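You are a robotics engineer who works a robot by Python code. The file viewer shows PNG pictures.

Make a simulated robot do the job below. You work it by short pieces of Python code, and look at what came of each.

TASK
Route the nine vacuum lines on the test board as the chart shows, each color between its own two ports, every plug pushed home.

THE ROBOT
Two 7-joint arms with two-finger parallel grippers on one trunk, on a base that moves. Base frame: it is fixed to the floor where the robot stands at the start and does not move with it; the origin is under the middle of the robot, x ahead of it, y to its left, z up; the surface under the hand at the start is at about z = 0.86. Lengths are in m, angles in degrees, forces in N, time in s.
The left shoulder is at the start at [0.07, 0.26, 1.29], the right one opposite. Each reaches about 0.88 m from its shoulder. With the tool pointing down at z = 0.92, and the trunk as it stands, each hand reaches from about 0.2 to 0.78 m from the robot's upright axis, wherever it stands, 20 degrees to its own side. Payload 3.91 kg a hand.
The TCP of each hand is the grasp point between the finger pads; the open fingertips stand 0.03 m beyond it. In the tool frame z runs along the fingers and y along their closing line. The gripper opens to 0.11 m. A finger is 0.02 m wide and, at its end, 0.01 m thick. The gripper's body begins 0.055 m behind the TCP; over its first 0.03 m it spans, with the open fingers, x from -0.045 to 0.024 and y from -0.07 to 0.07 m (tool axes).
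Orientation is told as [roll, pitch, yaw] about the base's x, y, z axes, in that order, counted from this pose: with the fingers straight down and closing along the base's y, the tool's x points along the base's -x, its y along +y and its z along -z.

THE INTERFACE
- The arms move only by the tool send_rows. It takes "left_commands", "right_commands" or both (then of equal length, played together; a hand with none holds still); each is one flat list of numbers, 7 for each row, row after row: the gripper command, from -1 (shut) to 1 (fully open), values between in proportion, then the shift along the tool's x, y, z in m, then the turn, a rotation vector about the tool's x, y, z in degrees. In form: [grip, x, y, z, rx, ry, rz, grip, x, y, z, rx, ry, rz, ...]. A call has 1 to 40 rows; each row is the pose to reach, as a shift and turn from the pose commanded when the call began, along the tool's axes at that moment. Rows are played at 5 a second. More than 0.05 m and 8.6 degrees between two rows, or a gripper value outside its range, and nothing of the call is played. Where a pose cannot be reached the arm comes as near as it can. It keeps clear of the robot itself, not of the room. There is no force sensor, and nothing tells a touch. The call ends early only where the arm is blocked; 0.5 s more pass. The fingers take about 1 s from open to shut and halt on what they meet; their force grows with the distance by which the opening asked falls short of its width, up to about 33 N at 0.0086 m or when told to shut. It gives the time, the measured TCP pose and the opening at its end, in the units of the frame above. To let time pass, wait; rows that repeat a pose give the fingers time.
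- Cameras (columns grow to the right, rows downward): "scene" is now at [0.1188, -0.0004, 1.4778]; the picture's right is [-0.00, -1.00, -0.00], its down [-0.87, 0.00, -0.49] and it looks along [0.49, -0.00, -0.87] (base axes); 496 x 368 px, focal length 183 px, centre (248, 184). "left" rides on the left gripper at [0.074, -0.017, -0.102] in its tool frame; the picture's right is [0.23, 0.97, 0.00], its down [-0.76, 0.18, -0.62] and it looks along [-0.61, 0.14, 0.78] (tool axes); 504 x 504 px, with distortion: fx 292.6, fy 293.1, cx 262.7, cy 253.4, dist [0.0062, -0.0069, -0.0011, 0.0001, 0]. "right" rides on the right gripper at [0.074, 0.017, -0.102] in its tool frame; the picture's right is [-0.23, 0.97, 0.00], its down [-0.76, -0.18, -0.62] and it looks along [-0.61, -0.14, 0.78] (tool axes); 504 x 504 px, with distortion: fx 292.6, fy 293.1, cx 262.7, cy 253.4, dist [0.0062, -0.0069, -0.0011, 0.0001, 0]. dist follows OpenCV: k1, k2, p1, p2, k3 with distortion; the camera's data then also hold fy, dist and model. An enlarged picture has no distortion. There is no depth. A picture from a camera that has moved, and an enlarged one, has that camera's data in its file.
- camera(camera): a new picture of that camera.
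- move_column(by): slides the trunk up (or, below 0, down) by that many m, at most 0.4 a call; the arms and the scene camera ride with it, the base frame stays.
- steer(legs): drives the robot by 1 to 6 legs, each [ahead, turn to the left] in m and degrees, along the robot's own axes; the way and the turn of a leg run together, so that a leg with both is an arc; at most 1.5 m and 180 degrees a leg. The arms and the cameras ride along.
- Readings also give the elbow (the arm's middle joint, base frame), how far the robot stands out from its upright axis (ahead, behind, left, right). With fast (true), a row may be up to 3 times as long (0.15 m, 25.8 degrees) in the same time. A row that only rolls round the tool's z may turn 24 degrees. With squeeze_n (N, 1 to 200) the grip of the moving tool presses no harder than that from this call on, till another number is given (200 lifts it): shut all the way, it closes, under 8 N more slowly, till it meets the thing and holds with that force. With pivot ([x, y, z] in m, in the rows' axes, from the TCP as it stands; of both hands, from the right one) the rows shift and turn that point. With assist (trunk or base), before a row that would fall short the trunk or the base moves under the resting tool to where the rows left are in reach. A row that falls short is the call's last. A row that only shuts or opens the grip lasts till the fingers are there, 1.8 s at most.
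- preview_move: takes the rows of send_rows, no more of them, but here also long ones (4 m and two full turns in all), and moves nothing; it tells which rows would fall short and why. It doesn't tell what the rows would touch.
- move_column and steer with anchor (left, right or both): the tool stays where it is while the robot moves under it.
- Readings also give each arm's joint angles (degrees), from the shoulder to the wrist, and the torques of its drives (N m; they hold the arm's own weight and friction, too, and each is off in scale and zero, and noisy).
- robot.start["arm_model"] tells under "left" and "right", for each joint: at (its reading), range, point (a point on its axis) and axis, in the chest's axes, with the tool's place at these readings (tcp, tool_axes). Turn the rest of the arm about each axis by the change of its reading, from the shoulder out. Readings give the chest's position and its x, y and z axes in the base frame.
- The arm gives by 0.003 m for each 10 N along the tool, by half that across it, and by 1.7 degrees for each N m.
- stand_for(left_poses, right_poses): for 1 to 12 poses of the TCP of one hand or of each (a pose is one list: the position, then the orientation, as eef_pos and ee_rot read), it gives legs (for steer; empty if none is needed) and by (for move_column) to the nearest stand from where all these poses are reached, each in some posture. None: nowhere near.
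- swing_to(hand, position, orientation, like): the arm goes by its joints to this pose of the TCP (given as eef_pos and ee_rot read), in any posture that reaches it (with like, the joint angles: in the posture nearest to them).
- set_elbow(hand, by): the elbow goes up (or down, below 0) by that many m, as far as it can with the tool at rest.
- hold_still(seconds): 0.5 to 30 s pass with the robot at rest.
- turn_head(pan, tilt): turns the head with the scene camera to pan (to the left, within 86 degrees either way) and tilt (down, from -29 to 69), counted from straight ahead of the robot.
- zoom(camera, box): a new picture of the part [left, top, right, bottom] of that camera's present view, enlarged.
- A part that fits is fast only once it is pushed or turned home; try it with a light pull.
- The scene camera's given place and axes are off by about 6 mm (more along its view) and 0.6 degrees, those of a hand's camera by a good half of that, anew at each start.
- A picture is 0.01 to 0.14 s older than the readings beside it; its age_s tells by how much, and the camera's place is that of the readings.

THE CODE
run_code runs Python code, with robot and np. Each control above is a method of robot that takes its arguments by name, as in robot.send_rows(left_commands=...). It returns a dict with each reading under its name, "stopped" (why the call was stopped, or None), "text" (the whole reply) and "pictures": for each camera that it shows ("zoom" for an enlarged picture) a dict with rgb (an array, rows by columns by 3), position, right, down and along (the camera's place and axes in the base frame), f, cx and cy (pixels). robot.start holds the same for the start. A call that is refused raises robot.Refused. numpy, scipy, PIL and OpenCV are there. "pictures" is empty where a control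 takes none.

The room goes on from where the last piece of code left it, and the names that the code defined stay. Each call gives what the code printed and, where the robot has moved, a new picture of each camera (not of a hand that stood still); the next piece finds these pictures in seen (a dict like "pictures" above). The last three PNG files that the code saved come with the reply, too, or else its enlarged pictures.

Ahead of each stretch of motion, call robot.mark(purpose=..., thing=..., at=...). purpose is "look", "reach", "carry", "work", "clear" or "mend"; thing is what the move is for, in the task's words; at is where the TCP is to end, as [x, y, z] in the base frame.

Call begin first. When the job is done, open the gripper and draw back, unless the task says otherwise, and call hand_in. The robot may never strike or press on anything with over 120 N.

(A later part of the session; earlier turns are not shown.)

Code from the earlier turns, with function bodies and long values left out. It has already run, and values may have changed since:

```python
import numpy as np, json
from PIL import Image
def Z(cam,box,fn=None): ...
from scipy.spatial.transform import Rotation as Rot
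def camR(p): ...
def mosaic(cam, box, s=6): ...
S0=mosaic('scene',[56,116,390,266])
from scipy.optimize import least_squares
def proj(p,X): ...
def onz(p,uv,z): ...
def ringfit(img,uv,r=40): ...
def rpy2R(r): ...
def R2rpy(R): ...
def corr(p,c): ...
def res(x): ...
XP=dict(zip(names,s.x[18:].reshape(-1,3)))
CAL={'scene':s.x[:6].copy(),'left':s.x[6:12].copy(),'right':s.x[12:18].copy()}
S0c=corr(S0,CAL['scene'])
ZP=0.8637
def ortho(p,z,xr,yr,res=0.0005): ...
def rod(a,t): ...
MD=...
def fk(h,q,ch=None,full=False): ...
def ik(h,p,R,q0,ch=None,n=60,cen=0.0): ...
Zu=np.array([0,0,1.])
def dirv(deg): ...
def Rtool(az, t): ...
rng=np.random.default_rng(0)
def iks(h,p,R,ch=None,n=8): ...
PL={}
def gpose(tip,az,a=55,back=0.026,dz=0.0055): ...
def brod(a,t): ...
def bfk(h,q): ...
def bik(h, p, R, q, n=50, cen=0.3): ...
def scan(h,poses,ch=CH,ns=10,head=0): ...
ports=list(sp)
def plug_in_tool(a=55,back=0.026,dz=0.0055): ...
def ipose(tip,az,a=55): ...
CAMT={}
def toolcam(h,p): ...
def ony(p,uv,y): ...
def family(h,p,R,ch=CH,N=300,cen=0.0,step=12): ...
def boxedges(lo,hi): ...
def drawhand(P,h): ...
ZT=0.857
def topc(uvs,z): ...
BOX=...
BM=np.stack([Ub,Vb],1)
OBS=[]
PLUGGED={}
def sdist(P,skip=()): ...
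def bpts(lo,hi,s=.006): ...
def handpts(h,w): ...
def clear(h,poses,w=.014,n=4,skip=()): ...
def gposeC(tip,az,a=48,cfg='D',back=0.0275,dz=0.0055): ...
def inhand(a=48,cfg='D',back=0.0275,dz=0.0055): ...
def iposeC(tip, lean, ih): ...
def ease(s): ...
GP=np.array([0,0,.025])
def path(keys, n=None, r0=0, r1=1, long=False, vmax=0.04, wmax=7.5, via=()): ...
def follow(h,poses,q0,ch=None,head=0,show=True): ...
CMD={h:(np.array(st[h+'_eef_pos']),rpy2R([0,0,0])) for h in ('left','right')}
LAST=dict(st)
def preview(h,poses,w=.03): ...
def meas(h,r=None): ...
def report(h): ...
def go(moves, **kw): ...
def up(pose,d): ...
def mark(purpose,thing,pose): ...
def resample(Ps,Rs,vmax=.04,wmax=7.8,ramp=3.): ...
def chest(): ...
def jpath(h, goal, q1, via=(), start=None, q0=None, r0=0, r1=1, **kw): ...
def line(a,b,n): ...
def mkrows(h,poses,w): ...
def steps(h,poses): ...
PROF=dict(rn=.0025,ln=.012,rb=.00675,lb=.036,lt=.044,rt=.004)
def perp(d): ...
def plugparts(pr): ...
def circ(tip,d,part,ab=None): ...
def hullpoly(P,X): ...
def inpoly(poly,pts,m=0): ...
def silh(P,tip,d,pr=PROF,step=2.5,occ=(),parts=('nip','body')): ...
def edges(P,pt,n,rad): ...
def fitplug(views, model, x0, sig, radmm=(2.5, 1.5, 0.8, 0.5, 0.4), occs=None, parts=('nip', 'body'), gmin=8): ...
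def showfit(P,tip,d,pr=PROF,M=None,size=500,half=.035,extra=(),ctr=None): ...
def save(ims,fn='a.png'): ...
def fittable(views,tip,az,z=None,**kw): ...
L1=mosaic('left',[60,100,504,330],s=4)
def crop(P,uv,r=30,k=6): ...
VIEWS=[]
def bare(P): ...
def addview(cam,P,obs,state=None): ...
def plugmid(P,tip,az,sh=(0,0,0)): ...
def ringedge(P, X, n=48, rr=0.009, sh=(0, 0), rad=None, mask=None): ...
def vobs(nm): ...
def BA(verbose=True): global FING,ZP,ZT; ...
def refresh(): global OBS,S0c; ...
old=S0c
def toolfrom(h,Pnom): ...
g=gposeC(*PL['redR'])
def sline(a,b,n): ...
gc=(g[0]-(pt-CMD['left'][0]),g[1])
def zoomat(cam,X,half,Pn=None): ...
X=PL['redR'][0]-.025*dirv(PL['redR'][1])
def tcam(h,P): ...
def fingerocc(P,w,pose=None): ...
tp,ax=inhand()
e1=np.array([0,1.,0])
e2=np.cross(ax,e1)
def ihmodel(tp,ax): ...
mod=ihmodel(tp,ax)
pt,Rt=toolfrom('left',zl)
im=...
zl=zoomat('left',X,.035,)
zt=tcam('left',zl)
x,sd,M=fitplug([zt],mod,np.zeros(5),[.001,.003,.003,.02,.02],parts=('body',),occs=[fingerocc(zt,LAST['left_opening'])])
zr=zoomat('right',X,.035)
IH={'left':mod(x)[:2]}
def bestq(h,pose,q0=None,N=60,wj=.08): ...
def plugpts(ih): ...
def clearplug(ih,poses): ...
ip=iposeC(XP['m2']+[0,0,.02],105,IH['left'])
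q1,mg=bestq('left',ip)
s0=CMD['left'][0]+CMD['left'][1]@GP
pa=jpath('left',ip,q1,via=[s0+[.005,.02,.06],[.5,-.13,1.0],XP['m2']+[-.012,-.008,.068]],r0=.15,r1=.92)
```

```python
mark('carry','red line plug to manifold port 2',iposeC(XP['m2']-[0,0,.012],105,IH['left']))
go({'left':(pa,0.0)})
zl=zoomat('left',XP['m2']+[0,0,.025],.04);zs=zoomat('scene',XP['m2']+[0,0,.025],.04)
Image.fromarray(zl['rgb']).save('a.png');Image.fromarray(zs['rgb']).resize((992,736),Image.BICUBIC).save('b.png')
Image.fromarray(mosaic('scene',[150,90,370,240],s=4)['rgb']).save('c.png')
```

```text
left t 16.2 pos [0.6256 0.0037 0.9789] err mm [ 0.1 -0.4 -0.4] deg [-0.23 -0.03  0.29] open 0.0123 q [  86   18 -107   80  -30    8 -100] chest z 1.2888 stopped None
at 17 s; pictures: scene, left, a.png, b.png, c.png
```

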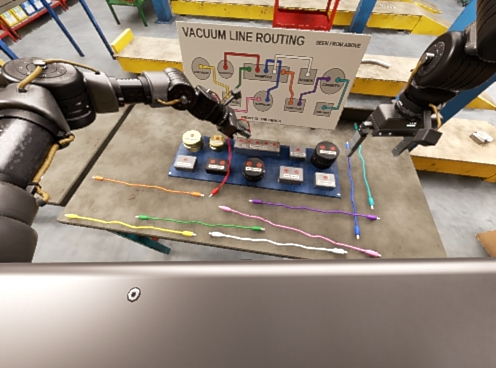

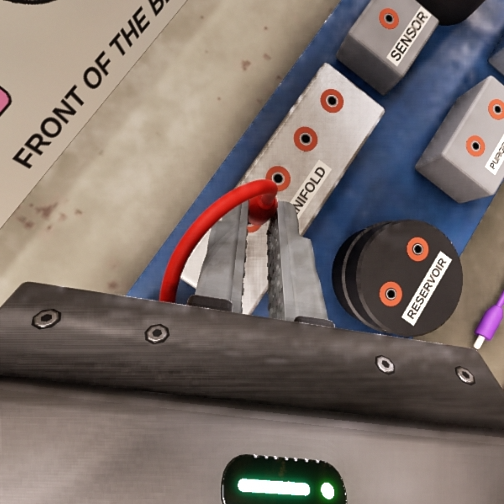

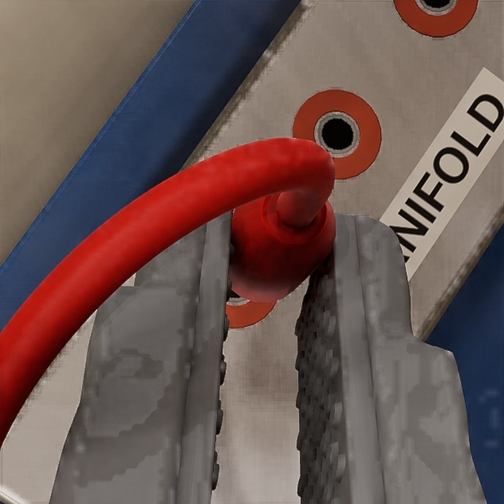

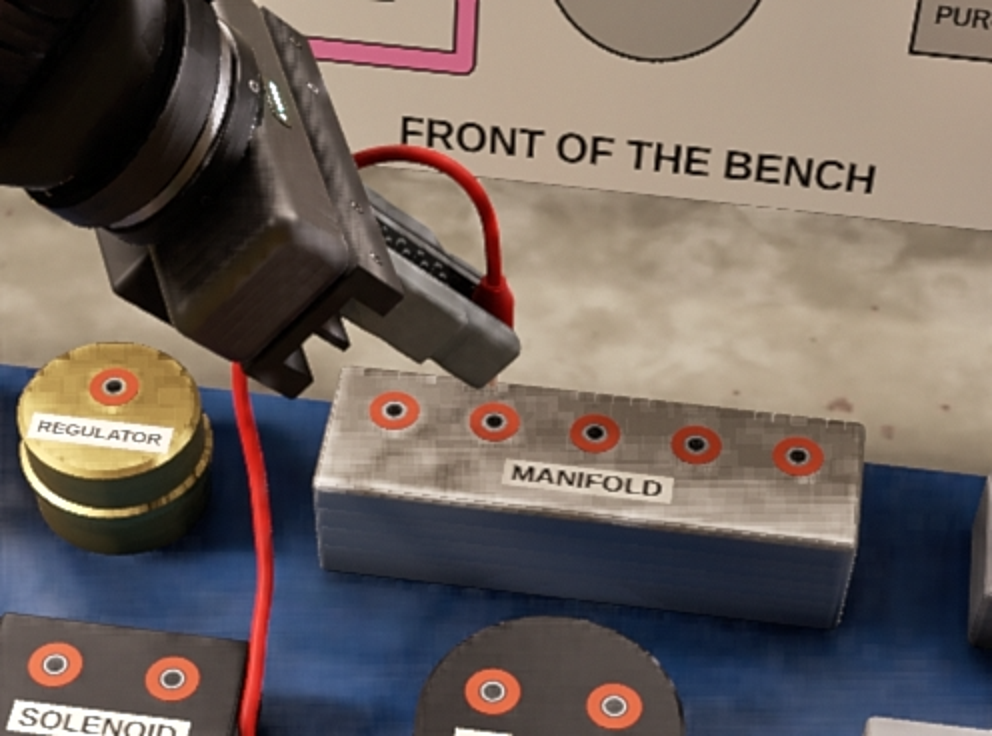

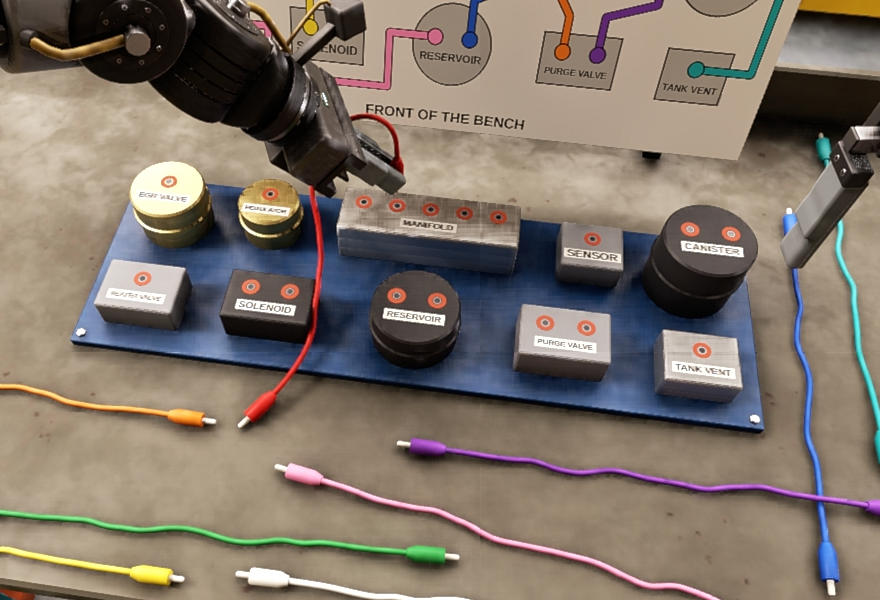

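```python
def camfrom(h,pose,P):
    C=CAMT[h];R=pose[1]@camR(C);return dict(P,position=pose[0]+pose[1]@C['position'],right=R[:,0],down=R[:,1],along=R[:,2])
def zbox(cam,Pc,X,half):
    c=proj(Pc,X);W,H=(496,368) if cam=='scene' else (504,504)
    r=max(half*Pc['f']/((X-Pc['position'])@Pc['along']),W/12);rh=r*H/W
    x=np.clip(c[0],r,W-r);y=np.clip(c[1],rh,H-rh)
    return Z(cam,[float(x-r),float(y-rh),float(x+r),float(y+rh)])
BASEP=dict(f=292.6,cx=262.7,cy=253.4)
def locate(h,add=True,verbose=True,minshare=.45,guess=None):
    pose=CMD[h] if guess is None else guess
    Pc=corr(camfrom(h,pose,BASEP),CAL[h]);obs={};raw=None;F=1755.
    for k in ports:
        X=XP[k];dep=(X-Pc['position'])@Pc['along']
        if dep<.03 or dep>.45: continue
        u=proj(Pc,X)
        if not(8<u[0]<496 and 8<u[1]<290+u[0]*.12): continue
        z=zbox(h,Pc,X,.016);raw=z;zc=corr(camfrom(h,pose,z),CAL[h])
        uv,sc,sh=ringedge(zc,X,n=72,rad=2.5)
        if uv is not None and sh>=minshare and abs(sc-1)<.04: obs[k]=((uv-[z['cx'],z['cy']])*F/z['f'],.5/sh**2,sc,sh)
    if not obs: print('no ports seen');return pose
    P0=camfrom(h,pose,dict(f=F,cx=0,cy=0))
    def tp(e):
        R=Rot.from_rotvec(e[3:]).as_matrix();return pose[0]+e[:3],R@pose[1]
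    def rs(e):
        P=corr(camfrom(h,tp(e),P0),CAL[h])
        return np.concatenate([(proj(P,XP[k])-o[0])/np.hypot(o[1],.00007*F/((XP[k]-P['position'])@P['along'])) for k,o in obs.items()]+[e/([.001]*3+[.004]*3)])
    s=least_squares(rs,np.zeros(6),x_scale=.001,loss='soft_l1',f_scale=2);e=s.x
    if verbose: print('locate',h,'true-cmd mm',((tp(e)[0]-CMD[h][0])*1000).round(2),'deg',np.degrees(e[3:]).round(2),'ports',{k:(round(o[3],2),round(o[2],3),float(np.abs(s.fun[2*i:2*i+2]).max().round(1))) for i,(k,o) in enumerate(obs.items())})
    if add and len(obs)>=3:
        addview(h,dict(bare(raw),f=F,cx=0,cy=0),{k:(o[0],o[1]*1.2) for k,o in obs.items()})
        VIEWS[-1]['cmd']=CMD[h]
    return tp(e)
def inhandfit(h,sig=(.0005,.0002,.001,.006,.04),parts=('body',),ih=None,radmm=(1.5,.8,.5,.3,.3)):
    tp,ax=IH[h] if ih is None else ih
    z=tcam(h,zbox(h,tcam(h,BASEP),tp-.025*ax,.02));mod=ihmodel(tp,ax)
    x,sd,M=fitplug([z],mod,np.zeros(5),sig,parts=parts,occs=[fingerocc(z,LAST[h+'_opening'])],radmm=radmm,gmin=6)
    print('inhand change axial,y,e2',(x[:3]*1000).round(2),'tilt',np.degrees(x[3:]).round(2),'sd',(sd[:3]*1000).round(2),np.degrees(sd[3:]).round(2))
    tip,d,_=mod(x);return (tip,d),showfit(z,tip,d,M=M,size=600,half=.016,ctr=tip-.027*d,extra=[circ(tip,d,[(PROF['lt'],PROF['rt'])])])
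TP=locate('left');ih,im=inhandfit('left')
print('tip-port mm',((TP[0]+TP[1]@ih[0]-XP['m2'])*1000).round(2),'axis',(TP[1]@ih[1]).round(3))
zsc=corr(zs,CAL['scene'])
save([im,showfit(zsc,TP[0]+TP[1]@ih[0],TP[1]@ih[1],size=600,extra=[circ(XP['m2'],Zu,[(0,.009)])])])
```

```text
no ports seen
inhand change axial,y,e2 [-0.09  0.11 -0.15] tilt [0.09 0.46] sd [0.48 0.09 0.16] [0.32 0.68]
tip-port mm [-1.600e-01  2.000e-02  2.009e+01] axis [-0.004  0.007 -1.   ]
at 17 s; pictures: a.png
```

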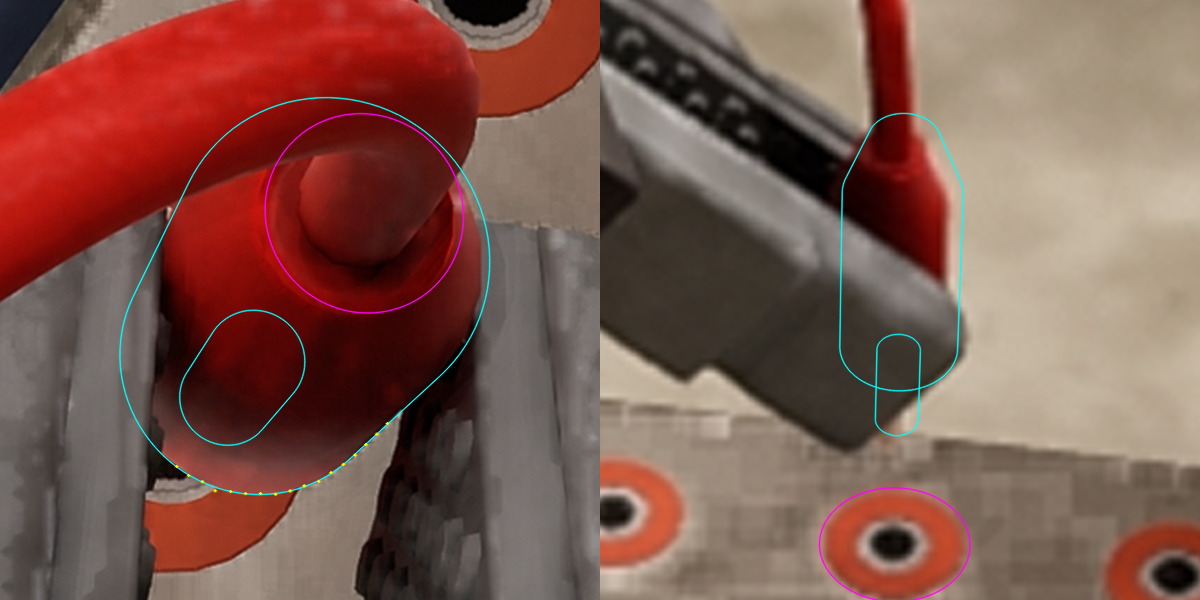

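```python
h='left';Pc=corr(camfrom(h,CMD[h],BASEP),CAL[h]);ims=[]
for k in ('m3','m4','m5','r1'):
    z=zbox(h,Pc,XP[k],.016);zc=corr(camfrom(h,CMD[h],z),CAL[h])
    print(k,z['f'],proj(zc,XP[k]),ringedge(zc,XP[k],n=72,rad=2.5))
    ims.append(showfit(zc,XP[k]+[0,0,1],-Zu,size=450,half=.014*((XP[k]+[0,0,1]-zc['position'])@zc['along'])/((XP[k]-zc['position'])@zc['along']),ctr=XP[k],extra=[circ(XP[k],Zu,[(0,.009)])]))
save(ims)
```

```text
m3 1754.9 [251.84733862 250.57550622] (array([247.98082785, 238.99671945]), np.float64(0.935191072608143), np.float64(0.7777777777777778))
m4 1756.7 [252.27196168 249.32689092] (array([249.36600866, 239.19330266]), np.float64(0.9349091494821081), np.float64(1.0))
m5 1758.4 [252.36497262 247.77552283] (array([250.47679264, 240.24018366]), np.float64(0.934370427587274), np.float64(1.0))
r1 1758.4 [252.52811323 251.714574  ] (array([247.57026493, 245.61594468]), np.float64(0.9463426095208297), np.float64(1.0))
at 17 s; pictures: a.png
```

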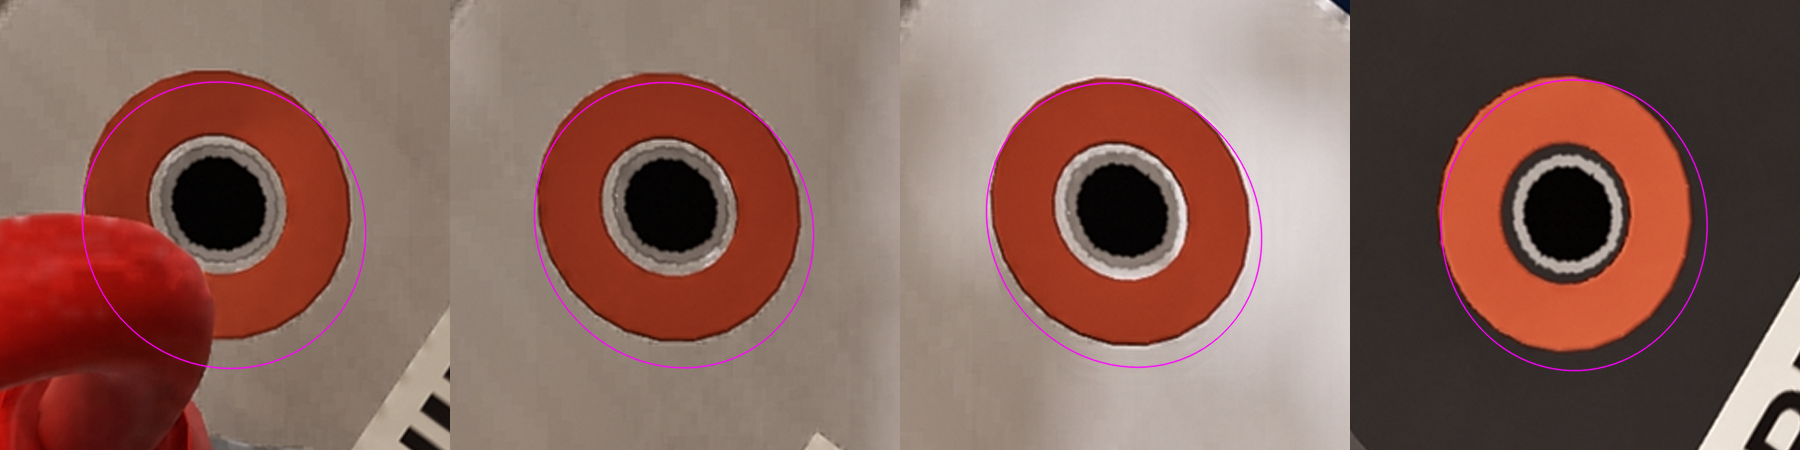

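```python
ringedge.__defaults__=(48,.00845,(0,0),None,None)
TP=locate('left')
print('tip-port mm',((TP[0]+TP[1]@ih[0]-XP['m2'])*1000).round(2),'axis',(TP[1]@ih[1]).round(3))
def locscene(keys=None,add=True,verbose=True,minshare=.6):
    P=robot.camera(camera='scene')['pictures']['scene'];Pc=corr(P,CAL['scene']);obs={};F=1096.4
    for k in (keys or ports):
        z=zbox('scene',Pc,XP[k],.01);zc=corr(z,CAL['scene']);uv,sc,sh=ringedge(zc,XP[k],rad=3.5)
        if uv is not None and sh>=minshare and abs(sc-1)<.05: obs[k]=((uv-[z['cx'],z['cy']])*F/z['f'],.3/sh**2)
    P0=dict(bare(P),f=F,cx=0,cy=0)
    if not obs: return np.zeros(6)
    rs=lambda e:np.concatenate([(proj(corr(corr(P0,e),CAL['scene']),XP[k])-o[0])/o[1] for k,o in obs.items()]+[e/([.001]*3+[.002]*3)])
    s=least_squares(rs,np.zeros(6),x_scale=.001,loss='soft_l1')
    if verbose: print('scene fix',(s.x*[1e3,1e3,1e3,57.3,57.3,57.3]).round(2),len(obs),'ports, max res',np.abs(s.fun[:-6]).max().round(1))
    if add: addview('scene',P0,obs)
    return s.x
es=locscene();zsc=corr(corr(zs,es),CAL['scene'])
tipw=TP[0]+TP[1]@ih[0]
fc=[np.array([TP[0]+TP[1]@np.array(v) for v in ((.0097,s*.007,.0305),(-.0097,s*.007,.0305),(-.0097,s*.015,.0305),(.0097,s*.015,.0305))]) for s in (1,-1)]
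save([showfit(zsc,tipw,TP[1]@ih[1],size=800,extra=[circ(XP['m2'],Zu,[(0,.00845)])]+fc)])
```

```text
locate left true-cmd mm [-1.28  1.12 -0.39] deg [-0.23 -0.04  0.31] ports {'m3': (np.float64(0.78), np.float64(0.996), 0.4), 'm4': (np.float64(1.0), np.float64(0.996), 0.6), 'm5': (np.float64(1.0), np.float64(0.995), 0.5), 'sen': (np.float64(1.0), np.float64(0.997), 0.2), 'r1': (np.float64(1.0), np.float64(1.008), 0.2), 'r2': (np.float64(1.0), np.float64(1.007), 0.1), 'p1': (np.float64(1.0), np.float64(1.002), 0.1)}
tip-port mm [-1.29  0.99 19.79] axis [-0.003  0.003 -1.   ]
scene fix [-0.19  0.03  0.07  0.01  0.03 -0.01] 18 ports, max res 0.5
at 17 s; pictures: a.png
```

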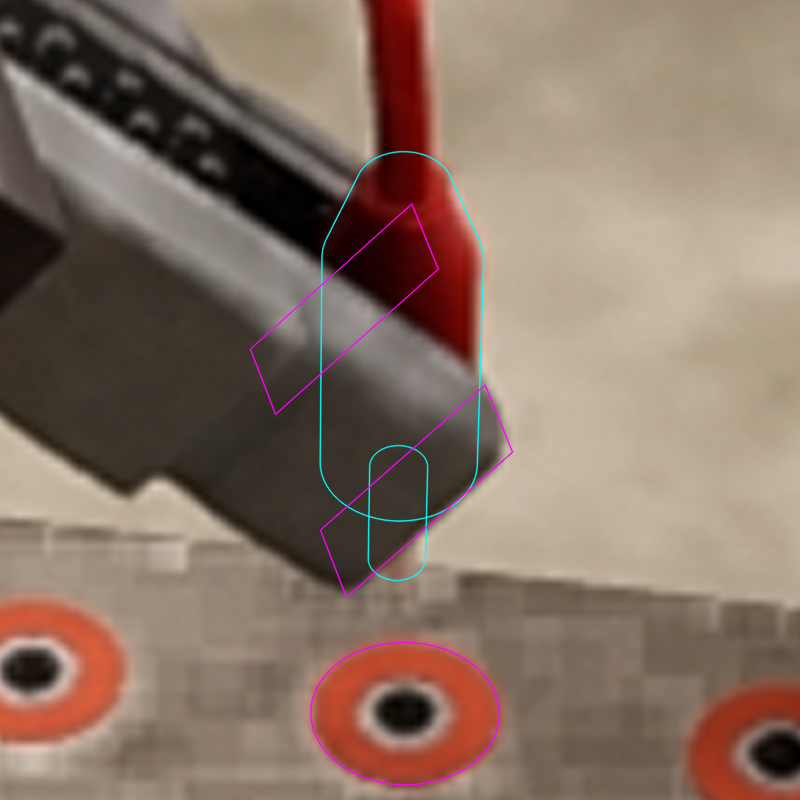

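```python
IH['left']=ih
def cmdfor(h,des,TP):
    dR=CMD[h][1]@TP[1].T
    return des[0]+(CMD[h][0]-TP[0]),dR@des[1]
def tipstate(h,port,TP):
    t=TP[0]+TP[1]@IH[h][0]-XP[port];a=TP[1]@IH[h][1]
    print('tip-port mm',(t*1000).round(2),'axis tilt deg',np.degrees(a[:2]).round(2));return t
tgt=cmdfor('left',iposeC(XP['m2']+[0,0,.002],105,ih),TP)
mark('carry','red line plug to manifold port 2',tgt)
go({'left':(sline(CMD['left'],tgt,4),0.)})
TP=locate('left');tipstate('left','m2',TP);print(LAST['left_joint torques'])
zs=zoomat('scene',XP['m2']+[0,0,.02],.03);zsc=corr(corr(zs,locscene(add=False)),CAL['scene'])
ih2,im=inhandfit('left')
save([im,showfit(zsc,TP[0]+TP[1]@ih[0],TP[1]@ih[1],size=600,extra=[circ(XP['m2'],Zu,[(0,.00845)])])])
```

```text
left t 18.2 pos [0.6268 0.0035 0.9607] err mm [-0.   0.2 -0.7] deg [-0.05  0.14  0.4 ] open 0.0123 q [  84   18 -108   77  -29    9 -102] chest z 1.2888 stopped None
locate left true-cmd mm [-1.71  0.58 -0.42] deg [-0.06  0.13  0.21] ports {'m3': (np.float64(0.9), np.float64(0.999), 0.3), 'm4': (np.float64(1.0), np.float64(0.999), 0.5), 'm5': (np.float64(1.0), np.float64(1.0), 0.3), 'r1': (np.float64(1.0), np.float64(1.006), 0.2), 'r2': (np.float64(1.0), np.float64(1.006), 0.2)}
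tip-port mm [-0.6  -0.42  1.89] axis tilt deg [-0.17  0.18]
[32.82, -0.04, 9.5, -0.25, 1.78, 0.03, 0.04]
scene fix [-0.09  0.    0.09  0.01  0.02 -0.01] 18 ports, max res 0.5
inhand change axial,y,e2 [-0.08 -0.02  0.03] tilt [0.22 0.01] sd [0.44 0.07 0.14] [0.25 0.44]
at 18 s; pictures: scene, left, a.png
```

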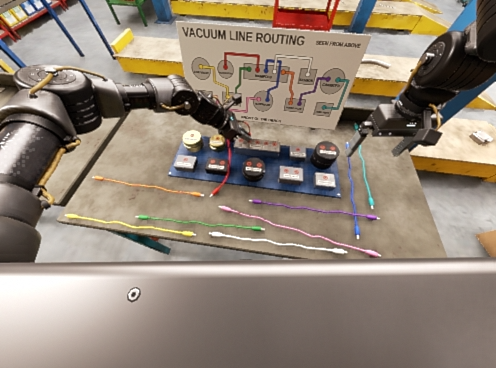

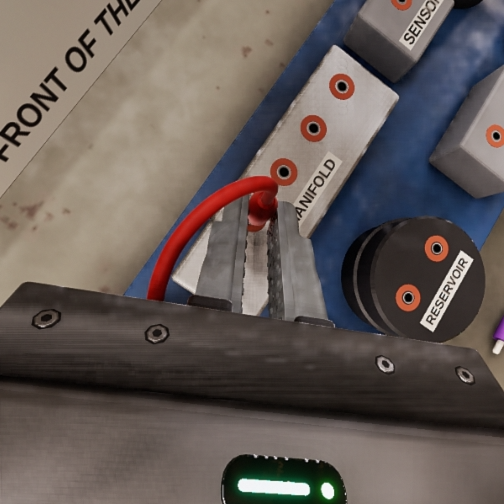

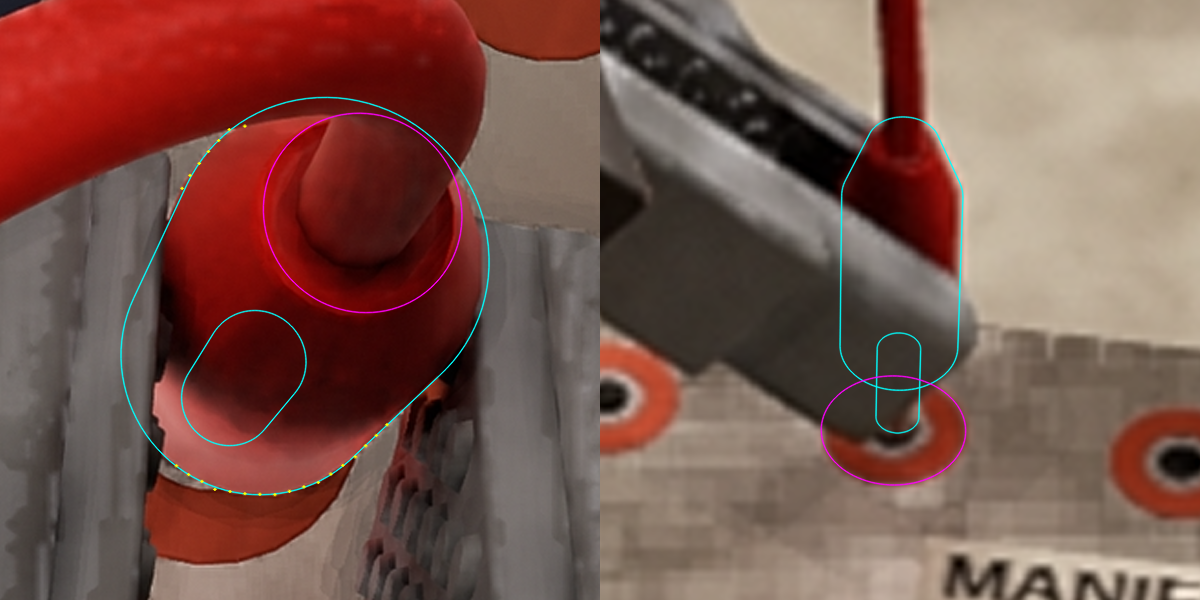

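```python
c0=cmdfor('left',iposeC(XP['m2']+[0,0,.001],105,ih),TP)
ps=[c0]+[up(c0,-d) for d in (.003,.007,.011,.014,.016)]
mark('work','push red plug home in manifold port 2',ps[-1])
go({'left':(ps,0.)})
TP=locate('left',add=False,guess=meas('left'));tipstate('left','m2',TP);print(LAST['left_joint torques'])
zs=zoomat('scene',XP['m2']+[0,0,.02],.03);zsc=corr(corr(zs,locscene(add=False)),CAL['scene'])
ih2,im=inhandfit('left')
save([im,showfit(zsc,TP[0]+TP[1]@ih[0],TP[1]@ih[1],size=600,extra=[circ(XP['m2'],Zu,[(0,.00845)])])])
```

```text
left t 19.6 pos [0.6266 0.0031 0.9511] err mm [-0.7 -0.7  6.7] deg [-0.32 -0.35 -0.13] open 0.0123 q [  83   17 -108   76  -28    9 -103] chest z 1.2881 stopped None
locate left true-cmd mm [-1.88  0.73  6.29] deg [-0.13 -0.06  0.17] ports {'m3': (np.float64(1.0), np.float64(0.997), 0.5), 'm4': (np.float64(1.0), np.float64(0.998), 0.3), 'm5': (np.float64(1.0), np.float64(0.998), 0.5), 'r1': (np.float64(1.0), np.float64(1.008), 0.2), 'r2': (np.float64(1.0), np.float64(1.008), 0.3)}
tip-port mm [ 0.18 -0.16 -8.09] axis tilt deg [ 0.54 -0.39]
[25.3, 0.09, 5.19, -1.62, -0.01, -1.09, -0.01]
scene fix [ 0.01  0.05  0.13  0.    0.02 -0.  ] 16 ports, max res 0.5
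inhand change axial,y,e2 [-0.05 -0.08  0.16] tilt [ 0.45 -0.56] sd [0.44 0.06 0.11] [0.15 0.2 ]
at 20 s; pictures: scene, left, a.png
```

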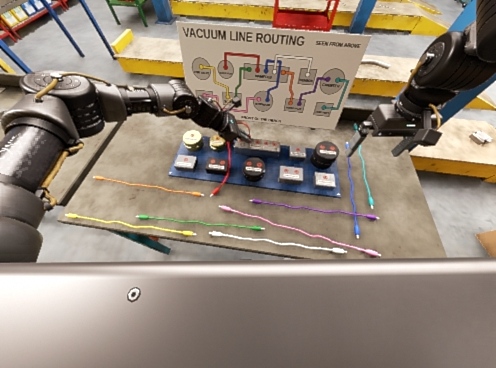

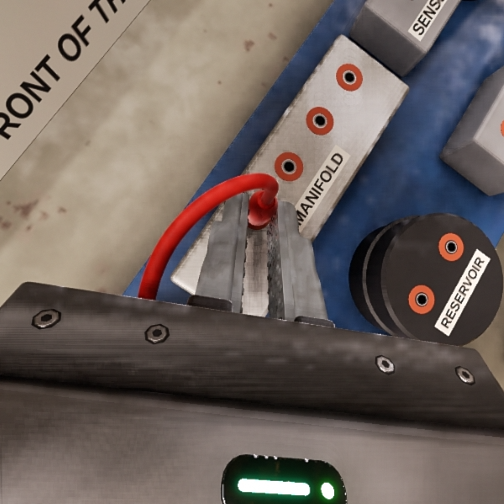

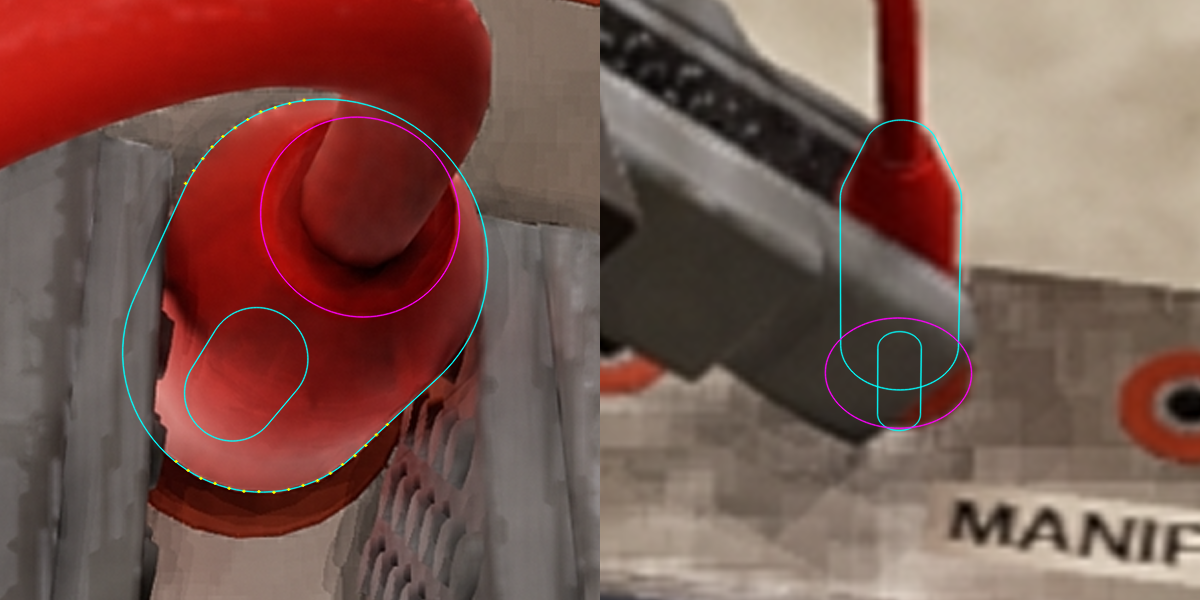

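```python
tq0=np.array([32.82, -0.04, 9.5, -0.25, 1.78, 0.03, 0.04])
def force(h,tq0):
    ch,Rb=chest();p,R,P,A=fk(h,LAST[h+'_joint angles'],ch*0,True)
    J=np.cross(A,p+R@GP-P);return Rb@np.linalg.lstsq(J,-(np.array(LAST[h+'_joint torques'])-tq0),rcond=None)[0]
print(force('left',tq0))
ps=[up(c0,-d) for d in (.018,.020,.022)]
go({'left':(ps,0.)})
TP=locate('left',add=False,guess=meas('left'));tipstate('left','m2',TP);print(force('left',tq0))
zs=zoomat('scene',XP['m2']+[0,0,.02],.03);zsc=corr(corr(zs,locscene(add=False)),CAL['scene'])
ih2,im=inhandfit('left')
save([im,showfit(zsc,TP[0]+TP[1]@ih[0],TP[1]@ih[1],size=600,extra=[circ(XP['m2'],Zu,[(0,.00845)])])])
```

```text
[-4.56378845  3.24828223 15.31806192]
left t 20.4 pos [0.6267 0.0033 0.9463] err mm [-0.6 -0.5  7.9] deg [-0.59 -0.49 -0.06] open 0.0123 q [  82   17 -108   76  -27    9 -104] chest z 1.2881 stopped None
locate left true-cmd mm [-1.95  0.78  8.08] deg [-0.02  0.01  0.12] ports {'m3': (np.float64(1.0), np.float64(0.995), 0.3), 'm4': (np.float64(1.0), np.float64(0.996), 0.1), 'm5': (np.float64(1.0), np.float64(0.998), 0.3), 'r1': (np.float64(1.0), np.float64(1.004), 0.3), 'r2': (np.float64(1.0), np.float64(1.005), 0.3)}
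tip-port mm [  0.17  -0.23 -12.23] axis tilt deg [ 0.62 -0.55]
[-2.4359139  3.6718579 18.9872799]
scene fix [ 0.1   0.1   0.11  0.01  0.02 -0.01] 16 ports, max res 0.6
inhand change axial,y,e2 [-0.09 -0.09  0.16] tilt [ 0.4 -0.6] sd [0.43 0.06 0.11] [0.16 0.2 ]
at 20 s; pictures: scene, left, a.png
```

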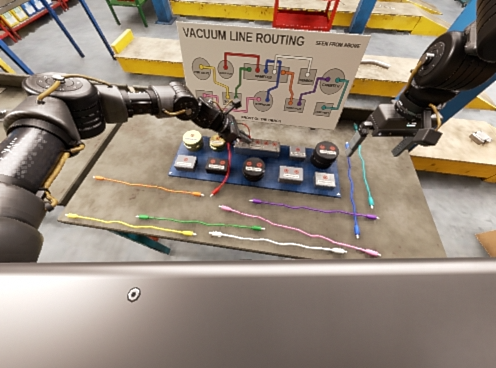

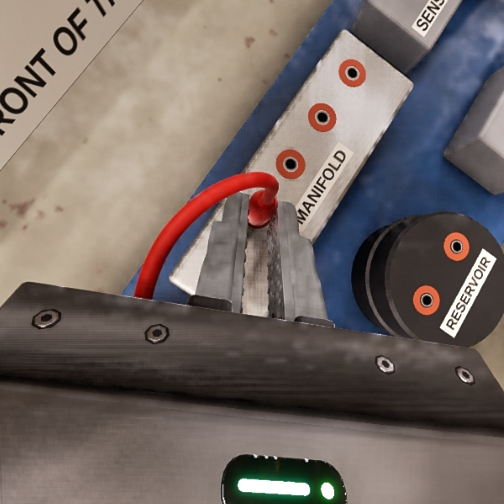

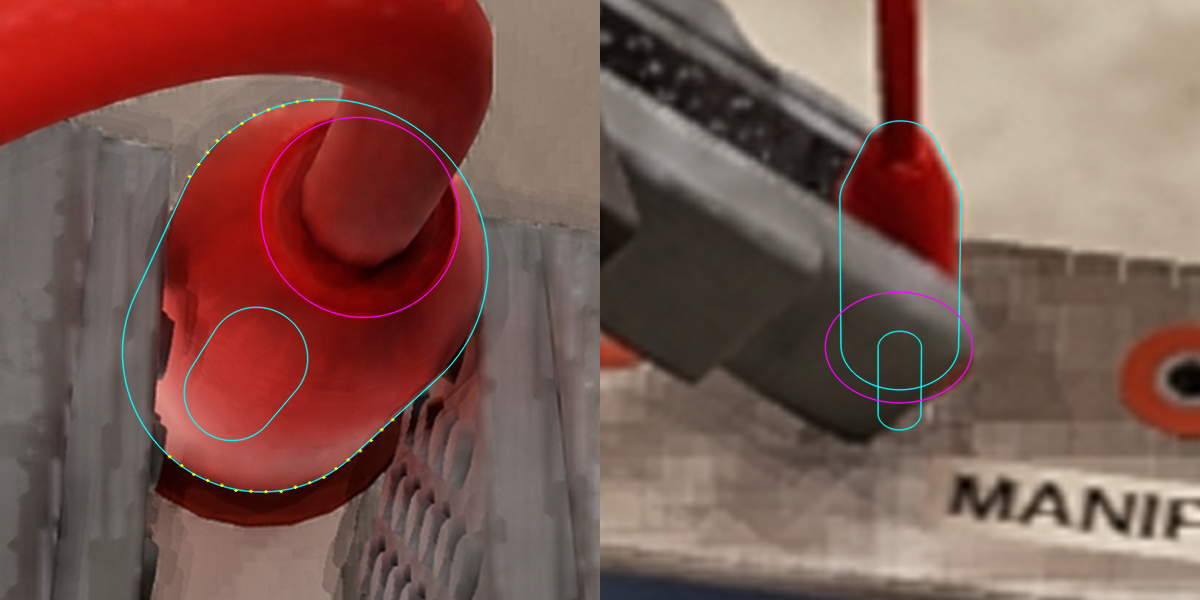

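```python
go({'left':([up(c0,-.025)],0.)})
TP=locate('left',add=False,guess=meas('left'),verbose=False);tipstate('left','m2',TP);print(force('left',tq0))
mark('work','light pull on red plug in manifold port 2',up(c0,-.0105))
go({'left':([up(c0,-d) for d in (.019,.013,.0105)],0.)})
TP=locate('left',add=False,guess=meas('left'));tipstate('left','m2',TP);print(force('left',tq0))
ih2,im=inhandfit('left')
```

```text
left t 20.9 pos [0.6267 0.0034 0.9462] err mm [-0.6 -0.4 10.8] deg [-0.78 -0.55 -0.06] open 0.0123 q [  82   17 -108   76  -27    9 -104] chest z 1.2891 stopped None
tip-port mm [  0.18  -0.23 -12.17] axis tilt deg [ 0.71 -0.78]
[-3.09116278  1.83349872 24.11923391]
left t 21.6 pos [0.627  0.0028 0.9466] err mm [-0.3 -1.  -3.3] deg [ 0.11 -0.01 -0.13] open 0.0123 q [  83   17 -108   76  -28    9 -103] chest z 1.288 stopped None
locate left true-cmd mm [-1.61  0.38 -3.12] deg [-0.09  0.01  0.12] ports {'m3': (np.float64(1.0), np.float64(0.994), 0.3), 'm4': (np.float64(1.0), np.float64(0.994), 0.3), 'm5': (np.float64(1.0), np.float64(0.996), 0.4), 'r1': (np.float64(1.0), np.float64(1.004), 0.2), 'r2': (np.float64(1.0), np.float64(1.004), 0.2)}
tip-port mm [  0.11  -0.16 -12.22] axis tilt deg [0.12 0.07]
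[ 1.24112638 -4.56422784 -8.04656652]
inhand change axial,y,e2 [-0.07 -0.09  0.17] tilt [ 0.41 -0.59] sd [0.44 0.06 0.11] [0.15 0.2 ]
at 22 s; pictures: scene, 279_zoom.png, 280_zoom.png, 281_zoom.png
```

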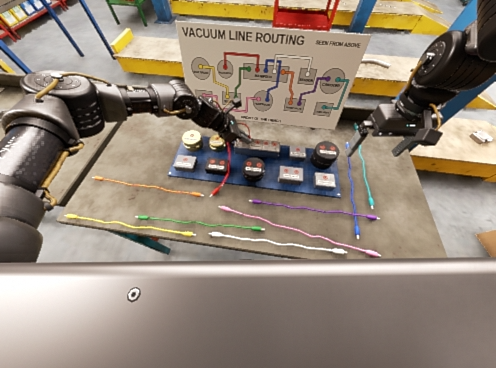

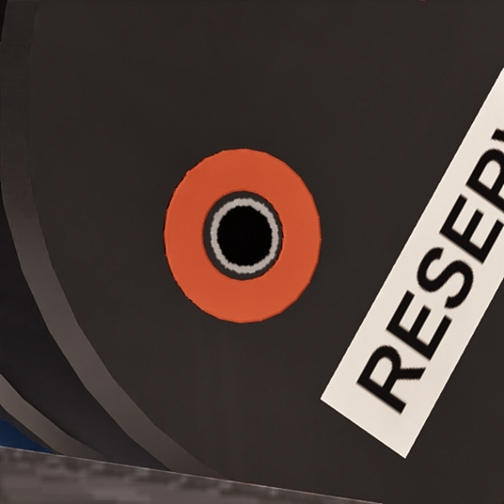

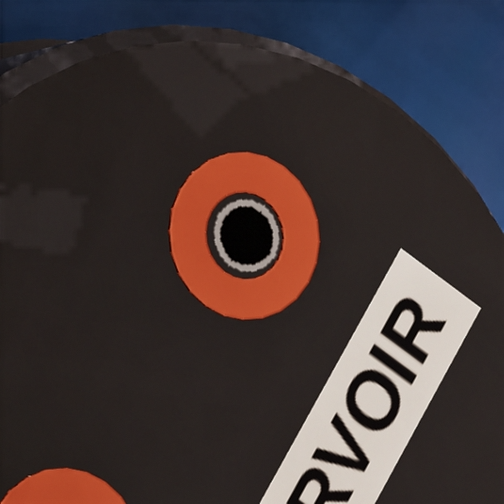

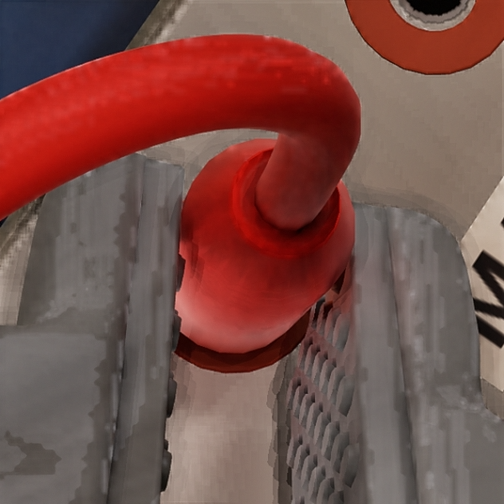

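```python
PLUGGED['m2']='red'
def back(pose,d): return (pose[0]-pose[1][:,2]*d,pose[1])
n0=up(c0,-.013)
e=back(n0,.10)
mark('clear','red line at manifold port 2',e)
ps=[n0,n0]+sline(n0,e,6)
go({'left':(ps,[0.,.026]+[.026]*6)})
Image.fromarray(mosaic('scene',[150,90,370,240],s=5)['rgb']).save('c.png')
```

```text
left t 23.9 pos [0.6108 0.07   1.0207] err mm [ 0.8  1.4 -0.9] deg [-0.05  0.18 -0.03] open 0.026 q [  91   29 -108   90  -32   10 -100] chest z 1.2887 stopped None
at 24 s; pictures: scene, left, c.png
```

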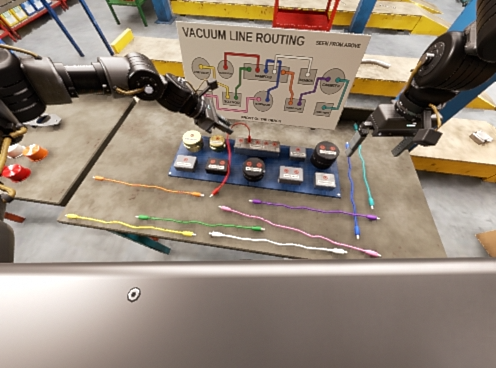

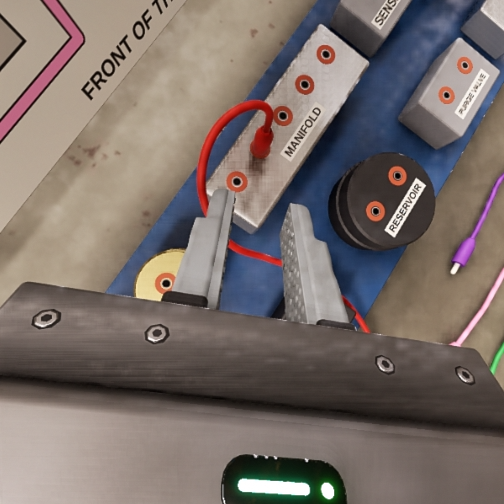

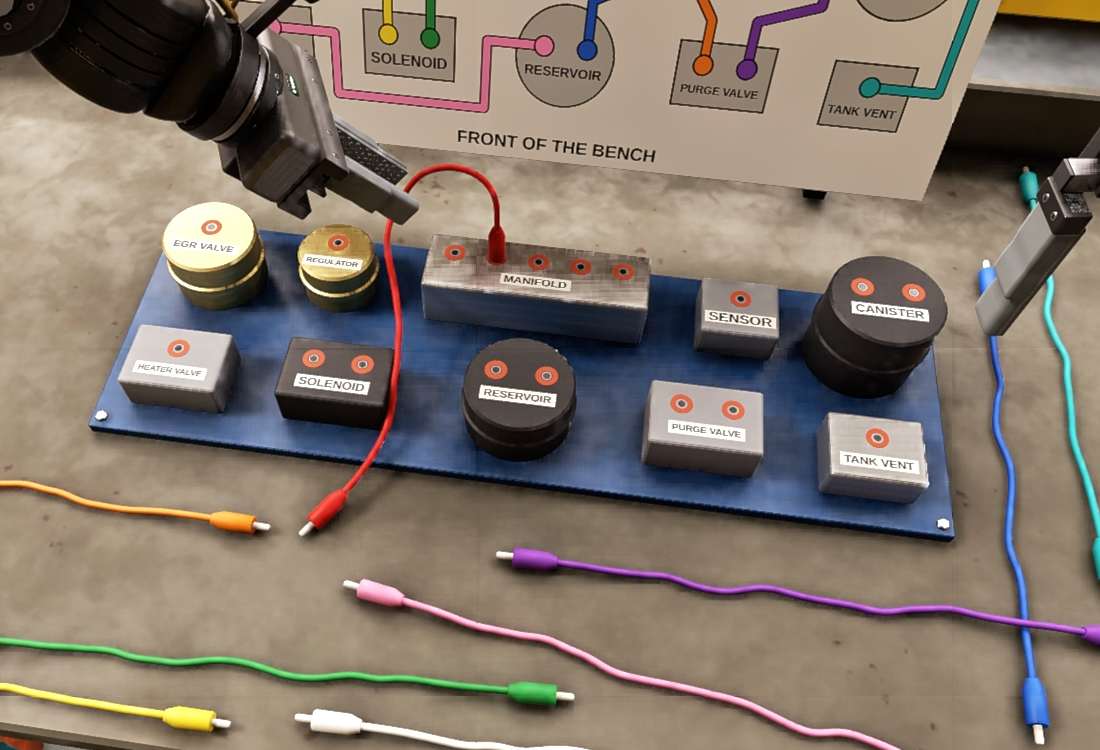

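```python
def scenefit(uvtip,uvtail,Pm,z=None,show=True,free=False):
    # pixels in picture Pm (raw scene mosaic)
    es=locscene(add=False,verbose=False);Pc=corr(corr(Pm,es),CAL['scene'])
    A=onz(Pc,uvtip,ZP if z is None else z);B=onz(Pc,uvtail,ZP if z is None else z);az=np.degrees(np.arctan2(*(A-B)[[1,0]]))
    zz=corr(corr(zbox('scene',corr(dict(Pm,f=182.8,cx=248,cy=184),CAL['scene']),(A+B)/2,.04),es),CAL['scene'])
    t,a,M=fittable([zz],A,az,z=z);print('plug',t.round(4),round(a,1))
    return t,a,showfit(zz,t,dirv(a),M=M,size=400)
Pm=mosaic('scene',[150,90,370,240],s=5)
t,a,im=scenefit((302,534),(345,494),Pm);PL['redL']=(t,a);save([im])
def bk(a): return .0121+.0022+.0194*np.cos(np.radians(a))
def G(k,a,daz=0,cfg='D'):
    t,az=PL[k];c=t-.027*dirv(az);return gposeC(c+.027*dirv(az+daz),az+daz,a,cfg,bk(a),.0058)
def IHn(a,cfg='D'): return inhand(a,cfg,bk(a),.0058)
for a in (48,40,35,30):
    for daz in (0,-10,-20):
        g=G('redL',a,daz);sc,q,P=scan('right',[g],chest()[0],ns=40)
        print(a,daz,'margin',sc.round(),q[0].round(),clear('right',[g],.03,n=5))
for a in (40,35,30):
    for lean in (180,200,220,240):
        ip=iposeC(XP['reg']-[0,0,.0122],lean,IHn(a));sc,q,P=scan('right',[ip],chest()[0],ns=40)
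        print('ins',a,lean,'margin',sc.round(),q[0].round(),clear('right',[ip],.0135,n=4))
```

```text
plug [0.4093 0.1282 0.8666] 140.0
48 0 margin [17.] [  76.   -6. -113.   58.  -47.   45.   24.] cam-res -17mm@0, finger-table 1mm@0, body-sol 1mm@0, finger-sol 8mm@0, finger-board 15mm@0
48 -10 margin [24.] [  72.    1. -102.   67.  -49.   31.   30.] cam-res -27mm@0, finger-table 1mm@0, body-sol 1mm@0, finger-sol 9mm@0, finger-board 13mm@0
48 -20 margin [30.] [ 67.   7. -95.  75. -48.  19.  37.] cam-res -29mm@0, finger-table 1mm@0, body-sol 1mm@0, finger-sol 12mm@0, finger-board 12mm@0
40 0 margin [17.] [  76.   -6. -107.   61.  -56.   33.   22.] cam-res -6mm@0, finger-table 1mm@0, body-sol 11mm@0, finger-sol 16mm@0, finger-board 17mm@0
40 -10 margin [23.] [ 73.  -0. -99.  70. -55.  22.  31.] cam-res -10mm@0, finger-table 1mm@0, body-sol 11mm@0, finger-board 15mm@0, finger-sol 17mm@0
40 -20 margin [27.] [ 69.   4. -94.  77. -54.  12.  40.] cam-res -10mm@0, finger-table 1mm@0, body-sol 11mm@0, finger-board 14mm@0, finger-sol 19mm@0
35 0 margin [17.] [  77.   -6. -105.   64.  -59.   27.   24.] finger-table 1mm@0, cam-res 4mm@0, body-sol 17mm@0, finger-board 18mm@0, finger-sol 21mm@0
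35 -10 margin [22.] [ 73.  -1. -98.  71. -58.  17.  33.] finger-table 1mm@0, cam-res 2mm@0, finger-board 16mm@0, body-sol 17mm@0, finger-sol 21mm@0
35 -20 margin [26.] [ 70.   3. -94.  78. -57.   7.  42.] finger-table 1mm@0, cam-res 2mm@0, finger-board 16mm@0, body-sol 17mm@0, finger-sol 23mm@0
30 0 margin [16.] [  78.   -7. -106.   67.  -59.   22.   27.] finger-table 1mm@0, cam-res 15mm@0, finger-board 20mm@0, body-sol 22mm@0, finger-sol 25mm@0
30 -10 margin [20.] [ 74.  -3. -98.  73. -61.  12.  35.] finger-table 1mm@0, cam-res 13mm@0, finger-board 18mm@0, body-sol 22mm@0, finger-sol 25mm@0
30 -20 margin [23.] [ 74.   0. -99.  80. -56.   6.  47.] finger-table 1mm@0, cam-res 13mm@0, finger-board 17mm@0, body-sol 22mm@0, finger-sol 26mm@0
ins 40 180 margin [15.] [ 54.  -8. -76.  70. -10. -78. -94.] finger-reg 2mm@0, body-sol 38mm@0, finger-board 45mm@0, finger-egr 47mm@0
ins 40 200 margin [24.] [ 59.   1. -80.  77. -28. -60. -86.] finger-reg 2mm@0, body-sol 38mm@0, body-man 42mm@0, finger-board 45mm@0
ins 40 220 margin [30.] [ 65.   7. -85.  78. -28. -38. -93.] finger-reg 2mm@0, body-plug_m2 27mm@0, body-man 28mm@0, body-sol 38mm@0
ins 40 240 margin [32.] [  68.    9.  -87.   71.  -30.  -13. -106.] finger-reg 2mm@0, body-plug_m2 11mm@0, body-man 28mm@0, finger-man 39mm@0
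ins 35 180 margin [16.] [ 57.  -7. -85.  71.  -6. -78. -89.] finger-reg 2mm@0, body-sol 30mm@0, finger-board 45mm@0, finger-egr 46mm@0
ins 35 200 margin [25.] [ 57.   2. -84.  79. -12. -61. -96.] finger-reg 2mm@0, body-sol 30mm@0, body-man 36mm@0, finger-man 43mm@0
ins 35 220 margin [31.] [ 62.   8. -87.  80. -19. -38. -99.] finger-reg 2mm@0, body-man 20mm@0, body-plug_m2 24mm@0, body-sol 30mm@0
ins 35 240 margin [34.] [  67.   11.  -89.   73.  -22.  -12. -107.] finger-reg 2mm@0, body-plug_m2 6mm@0, body-man 20mm@0, finger-man 35mm@0
ins 30 180 margin [16.] [ 61.  -7. -95.  71.  -9. -78. -77.] finger-reg 2mm@0, body-sol 21mm@0, finger-board 45mm@0, body-heat 45mm@0
ins 30 200 margin [26.] [  56.    3.  -89.   80.    3.  -60. -104.] finger-reg 2mm@0, body-sol 21mm@0, body-man 30mm@0, finger-man 40mm@0
ins 30 220 margin [33.] [  59.   10.  -88.   81.   -9.  -37. -106.] finger-reg 2mm@0, body-man 12mm@0, body-sol 22mm@0, body-plug_m2 22mm@0
ins 30 240 margin [35.] [  64.   12.  -90.   73.  -16.  -10. -110.] finger-reg 2mm@0, body-plug_m2 5mm@0, body-man 11mm@0, wrist-plug_m2 27mm@0
at 24 s; pictures: a.png
```

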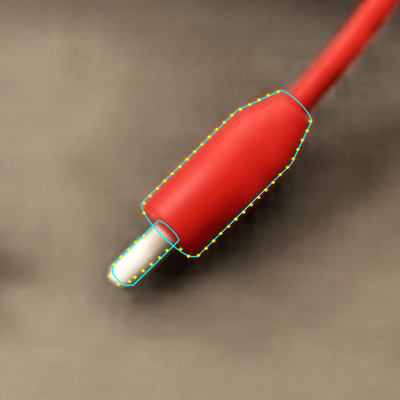

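```python
def armpts(h,q,ch=None):
    c,Rb=chest();p,R,P,A=fk(h,q,np.zeros(3),True);K=np.array([P[1],P[3],P[4],P[5],p-.08*R[:,2],p+.03*R[:,2]])@Rb.T+c
    rad=[.065,.055,.06,.07,.02];out=[]
    for i in range(5):
        for s in np.linspace(0,1,6): out.append(np.r_[K[i]+(K[i+1]-K[i])*s,rad[i] if i<4 else .07-.05*s])
    return np.array(out)
def armdist(ql,qr):
    a=armpts('left',ql);b=armpts('right',qr);return (np.linalg.norm(a[:,None,:3]-b[None,:,:3],axis=2)-a[:,None,3]-b[None,:,3]).min()
gy=G('yellowR',48);wl=(np.array([.42,.40,1.06]),gy[1])
q1,mg=bestq('left',wl,q0=[50,55,-90,110,-35,5,30]);print(q1.round(),mg)
pl_=jpath('left',wl,q1,via=[[.57,.16,1.07]])
print(len(pl_),preview('left',pl_),clear('left',pl_,.03));o=follow('left',pl_,LAST['left_joint angles']);qlw=o[-1][0]
g=G('redL',31);pre=up(back(g,.03),.05)
q2,mg=bestq('right',pre,q0=[78,-7,-106,67,-59,22,27]);print(q2.round(),mg,pre[0],R2rpy(pre[1]))
q0=np.array(LAST['right_joint angles']);ch=chest()[0]
for s in np.linspace(0,1,11):
    q=q0+(q2-q0)*s;p,R,P,A=fk('right',q,ch,True);print(round(s,1),p.round(2),R[:,2].round(2),'elbow',P[3].round(2),'arms',round(armdist(qlw,q),2),clear('right',[(p,R)],.11,n=1))
```

```text
[  95.   75. -102.  100.  -65.   46.   23.] 18.97599326154824
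25 every row is in reach finger-man 80mm@0, finger-plug_m2 82mm@0, finger-reg 84mm@0, finger-sol 98mm@0
  follow left: n 25, max err 0.0000, min margin 19@24, max step 7, end [  95   75 -103   99  -65   46   23] elbow [0.2  0.62 1.29]
[  87.   -4. -104.   74.  -60.   28.   33.] 19.12778661468811 [0.45010321 0.09398576 0.96736635] [  0.         -31.         140.03479055]
0.0 [ 0.41 -0.32  1.13] [-0.  0. -1.] elbow [ 0.27 -0.47  1.53] arms 0.39 finger-can 190mm@0
0.1 [ 0.42 -0.41  1.15] [ 0.12  0.11 -0.99] elbow [ 0.19 -0.55  1.5 ] arms 0.39 finger-can 203mm@0
0.2 [ 0.41 -0.48  1.12] [ 0.21  0.26 -0.94] elbow [ 0.13 -0.6   1.44] arms 0.39 finger-can 209mm@0
0.3 [ 0.41 -0.49  1.07] [ 0.26  0.43 -0.86] elbow [ 0.1  -0.63  1.35] arms 0.39 finger-table 150mm@0
0.4 [ 0.42 -0.45  1.  ] [ 0.26  0.61 -0.74] elbow [ 0.11 -0.64  1.25] arms 0.39 finger-table 79mm@0
0.5 [ 0.44 -0.36  0.95] [ 0.19  0.77 -0.61] elbow [ 0.16 -0.61  1.17] arms 0.39 finger-table 27mm@0
0.6 [ 0.47 -0.25  0.93] [ 0.04  0.86 -0.5 ] elbow [ 0.23 -0.56  1.12] arms 0.39 finger-tank -2mm@0
0.7 [ 0.48 -0.13  0.94] [-0.16  0.87 -0.46] elbow [ 0.31 -0.48  1.1 ] arms 0.39 finger-purge -4mm@0
0.8 [ 0.47 -0.02  0.95] [-0.35  0.78 -0.52] elbow [ 0.39 -0.4   1.13] arms 0.35 finger-res -9mm@0
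0.9 [0.45 0.05 0.96] [-0.45  0.59 -0.67] elbow [ 0.43 -0.3   1.19] arms 0.28 finger-sol 17mm@0
1.0 [0.45 0.09 0.97] [-0.39  0.33 -0.86] elbow [ 0.44 -0.2   1.26] arms 0.23 finger-sol 37mm@0
at 24 s; pictures: scene
```

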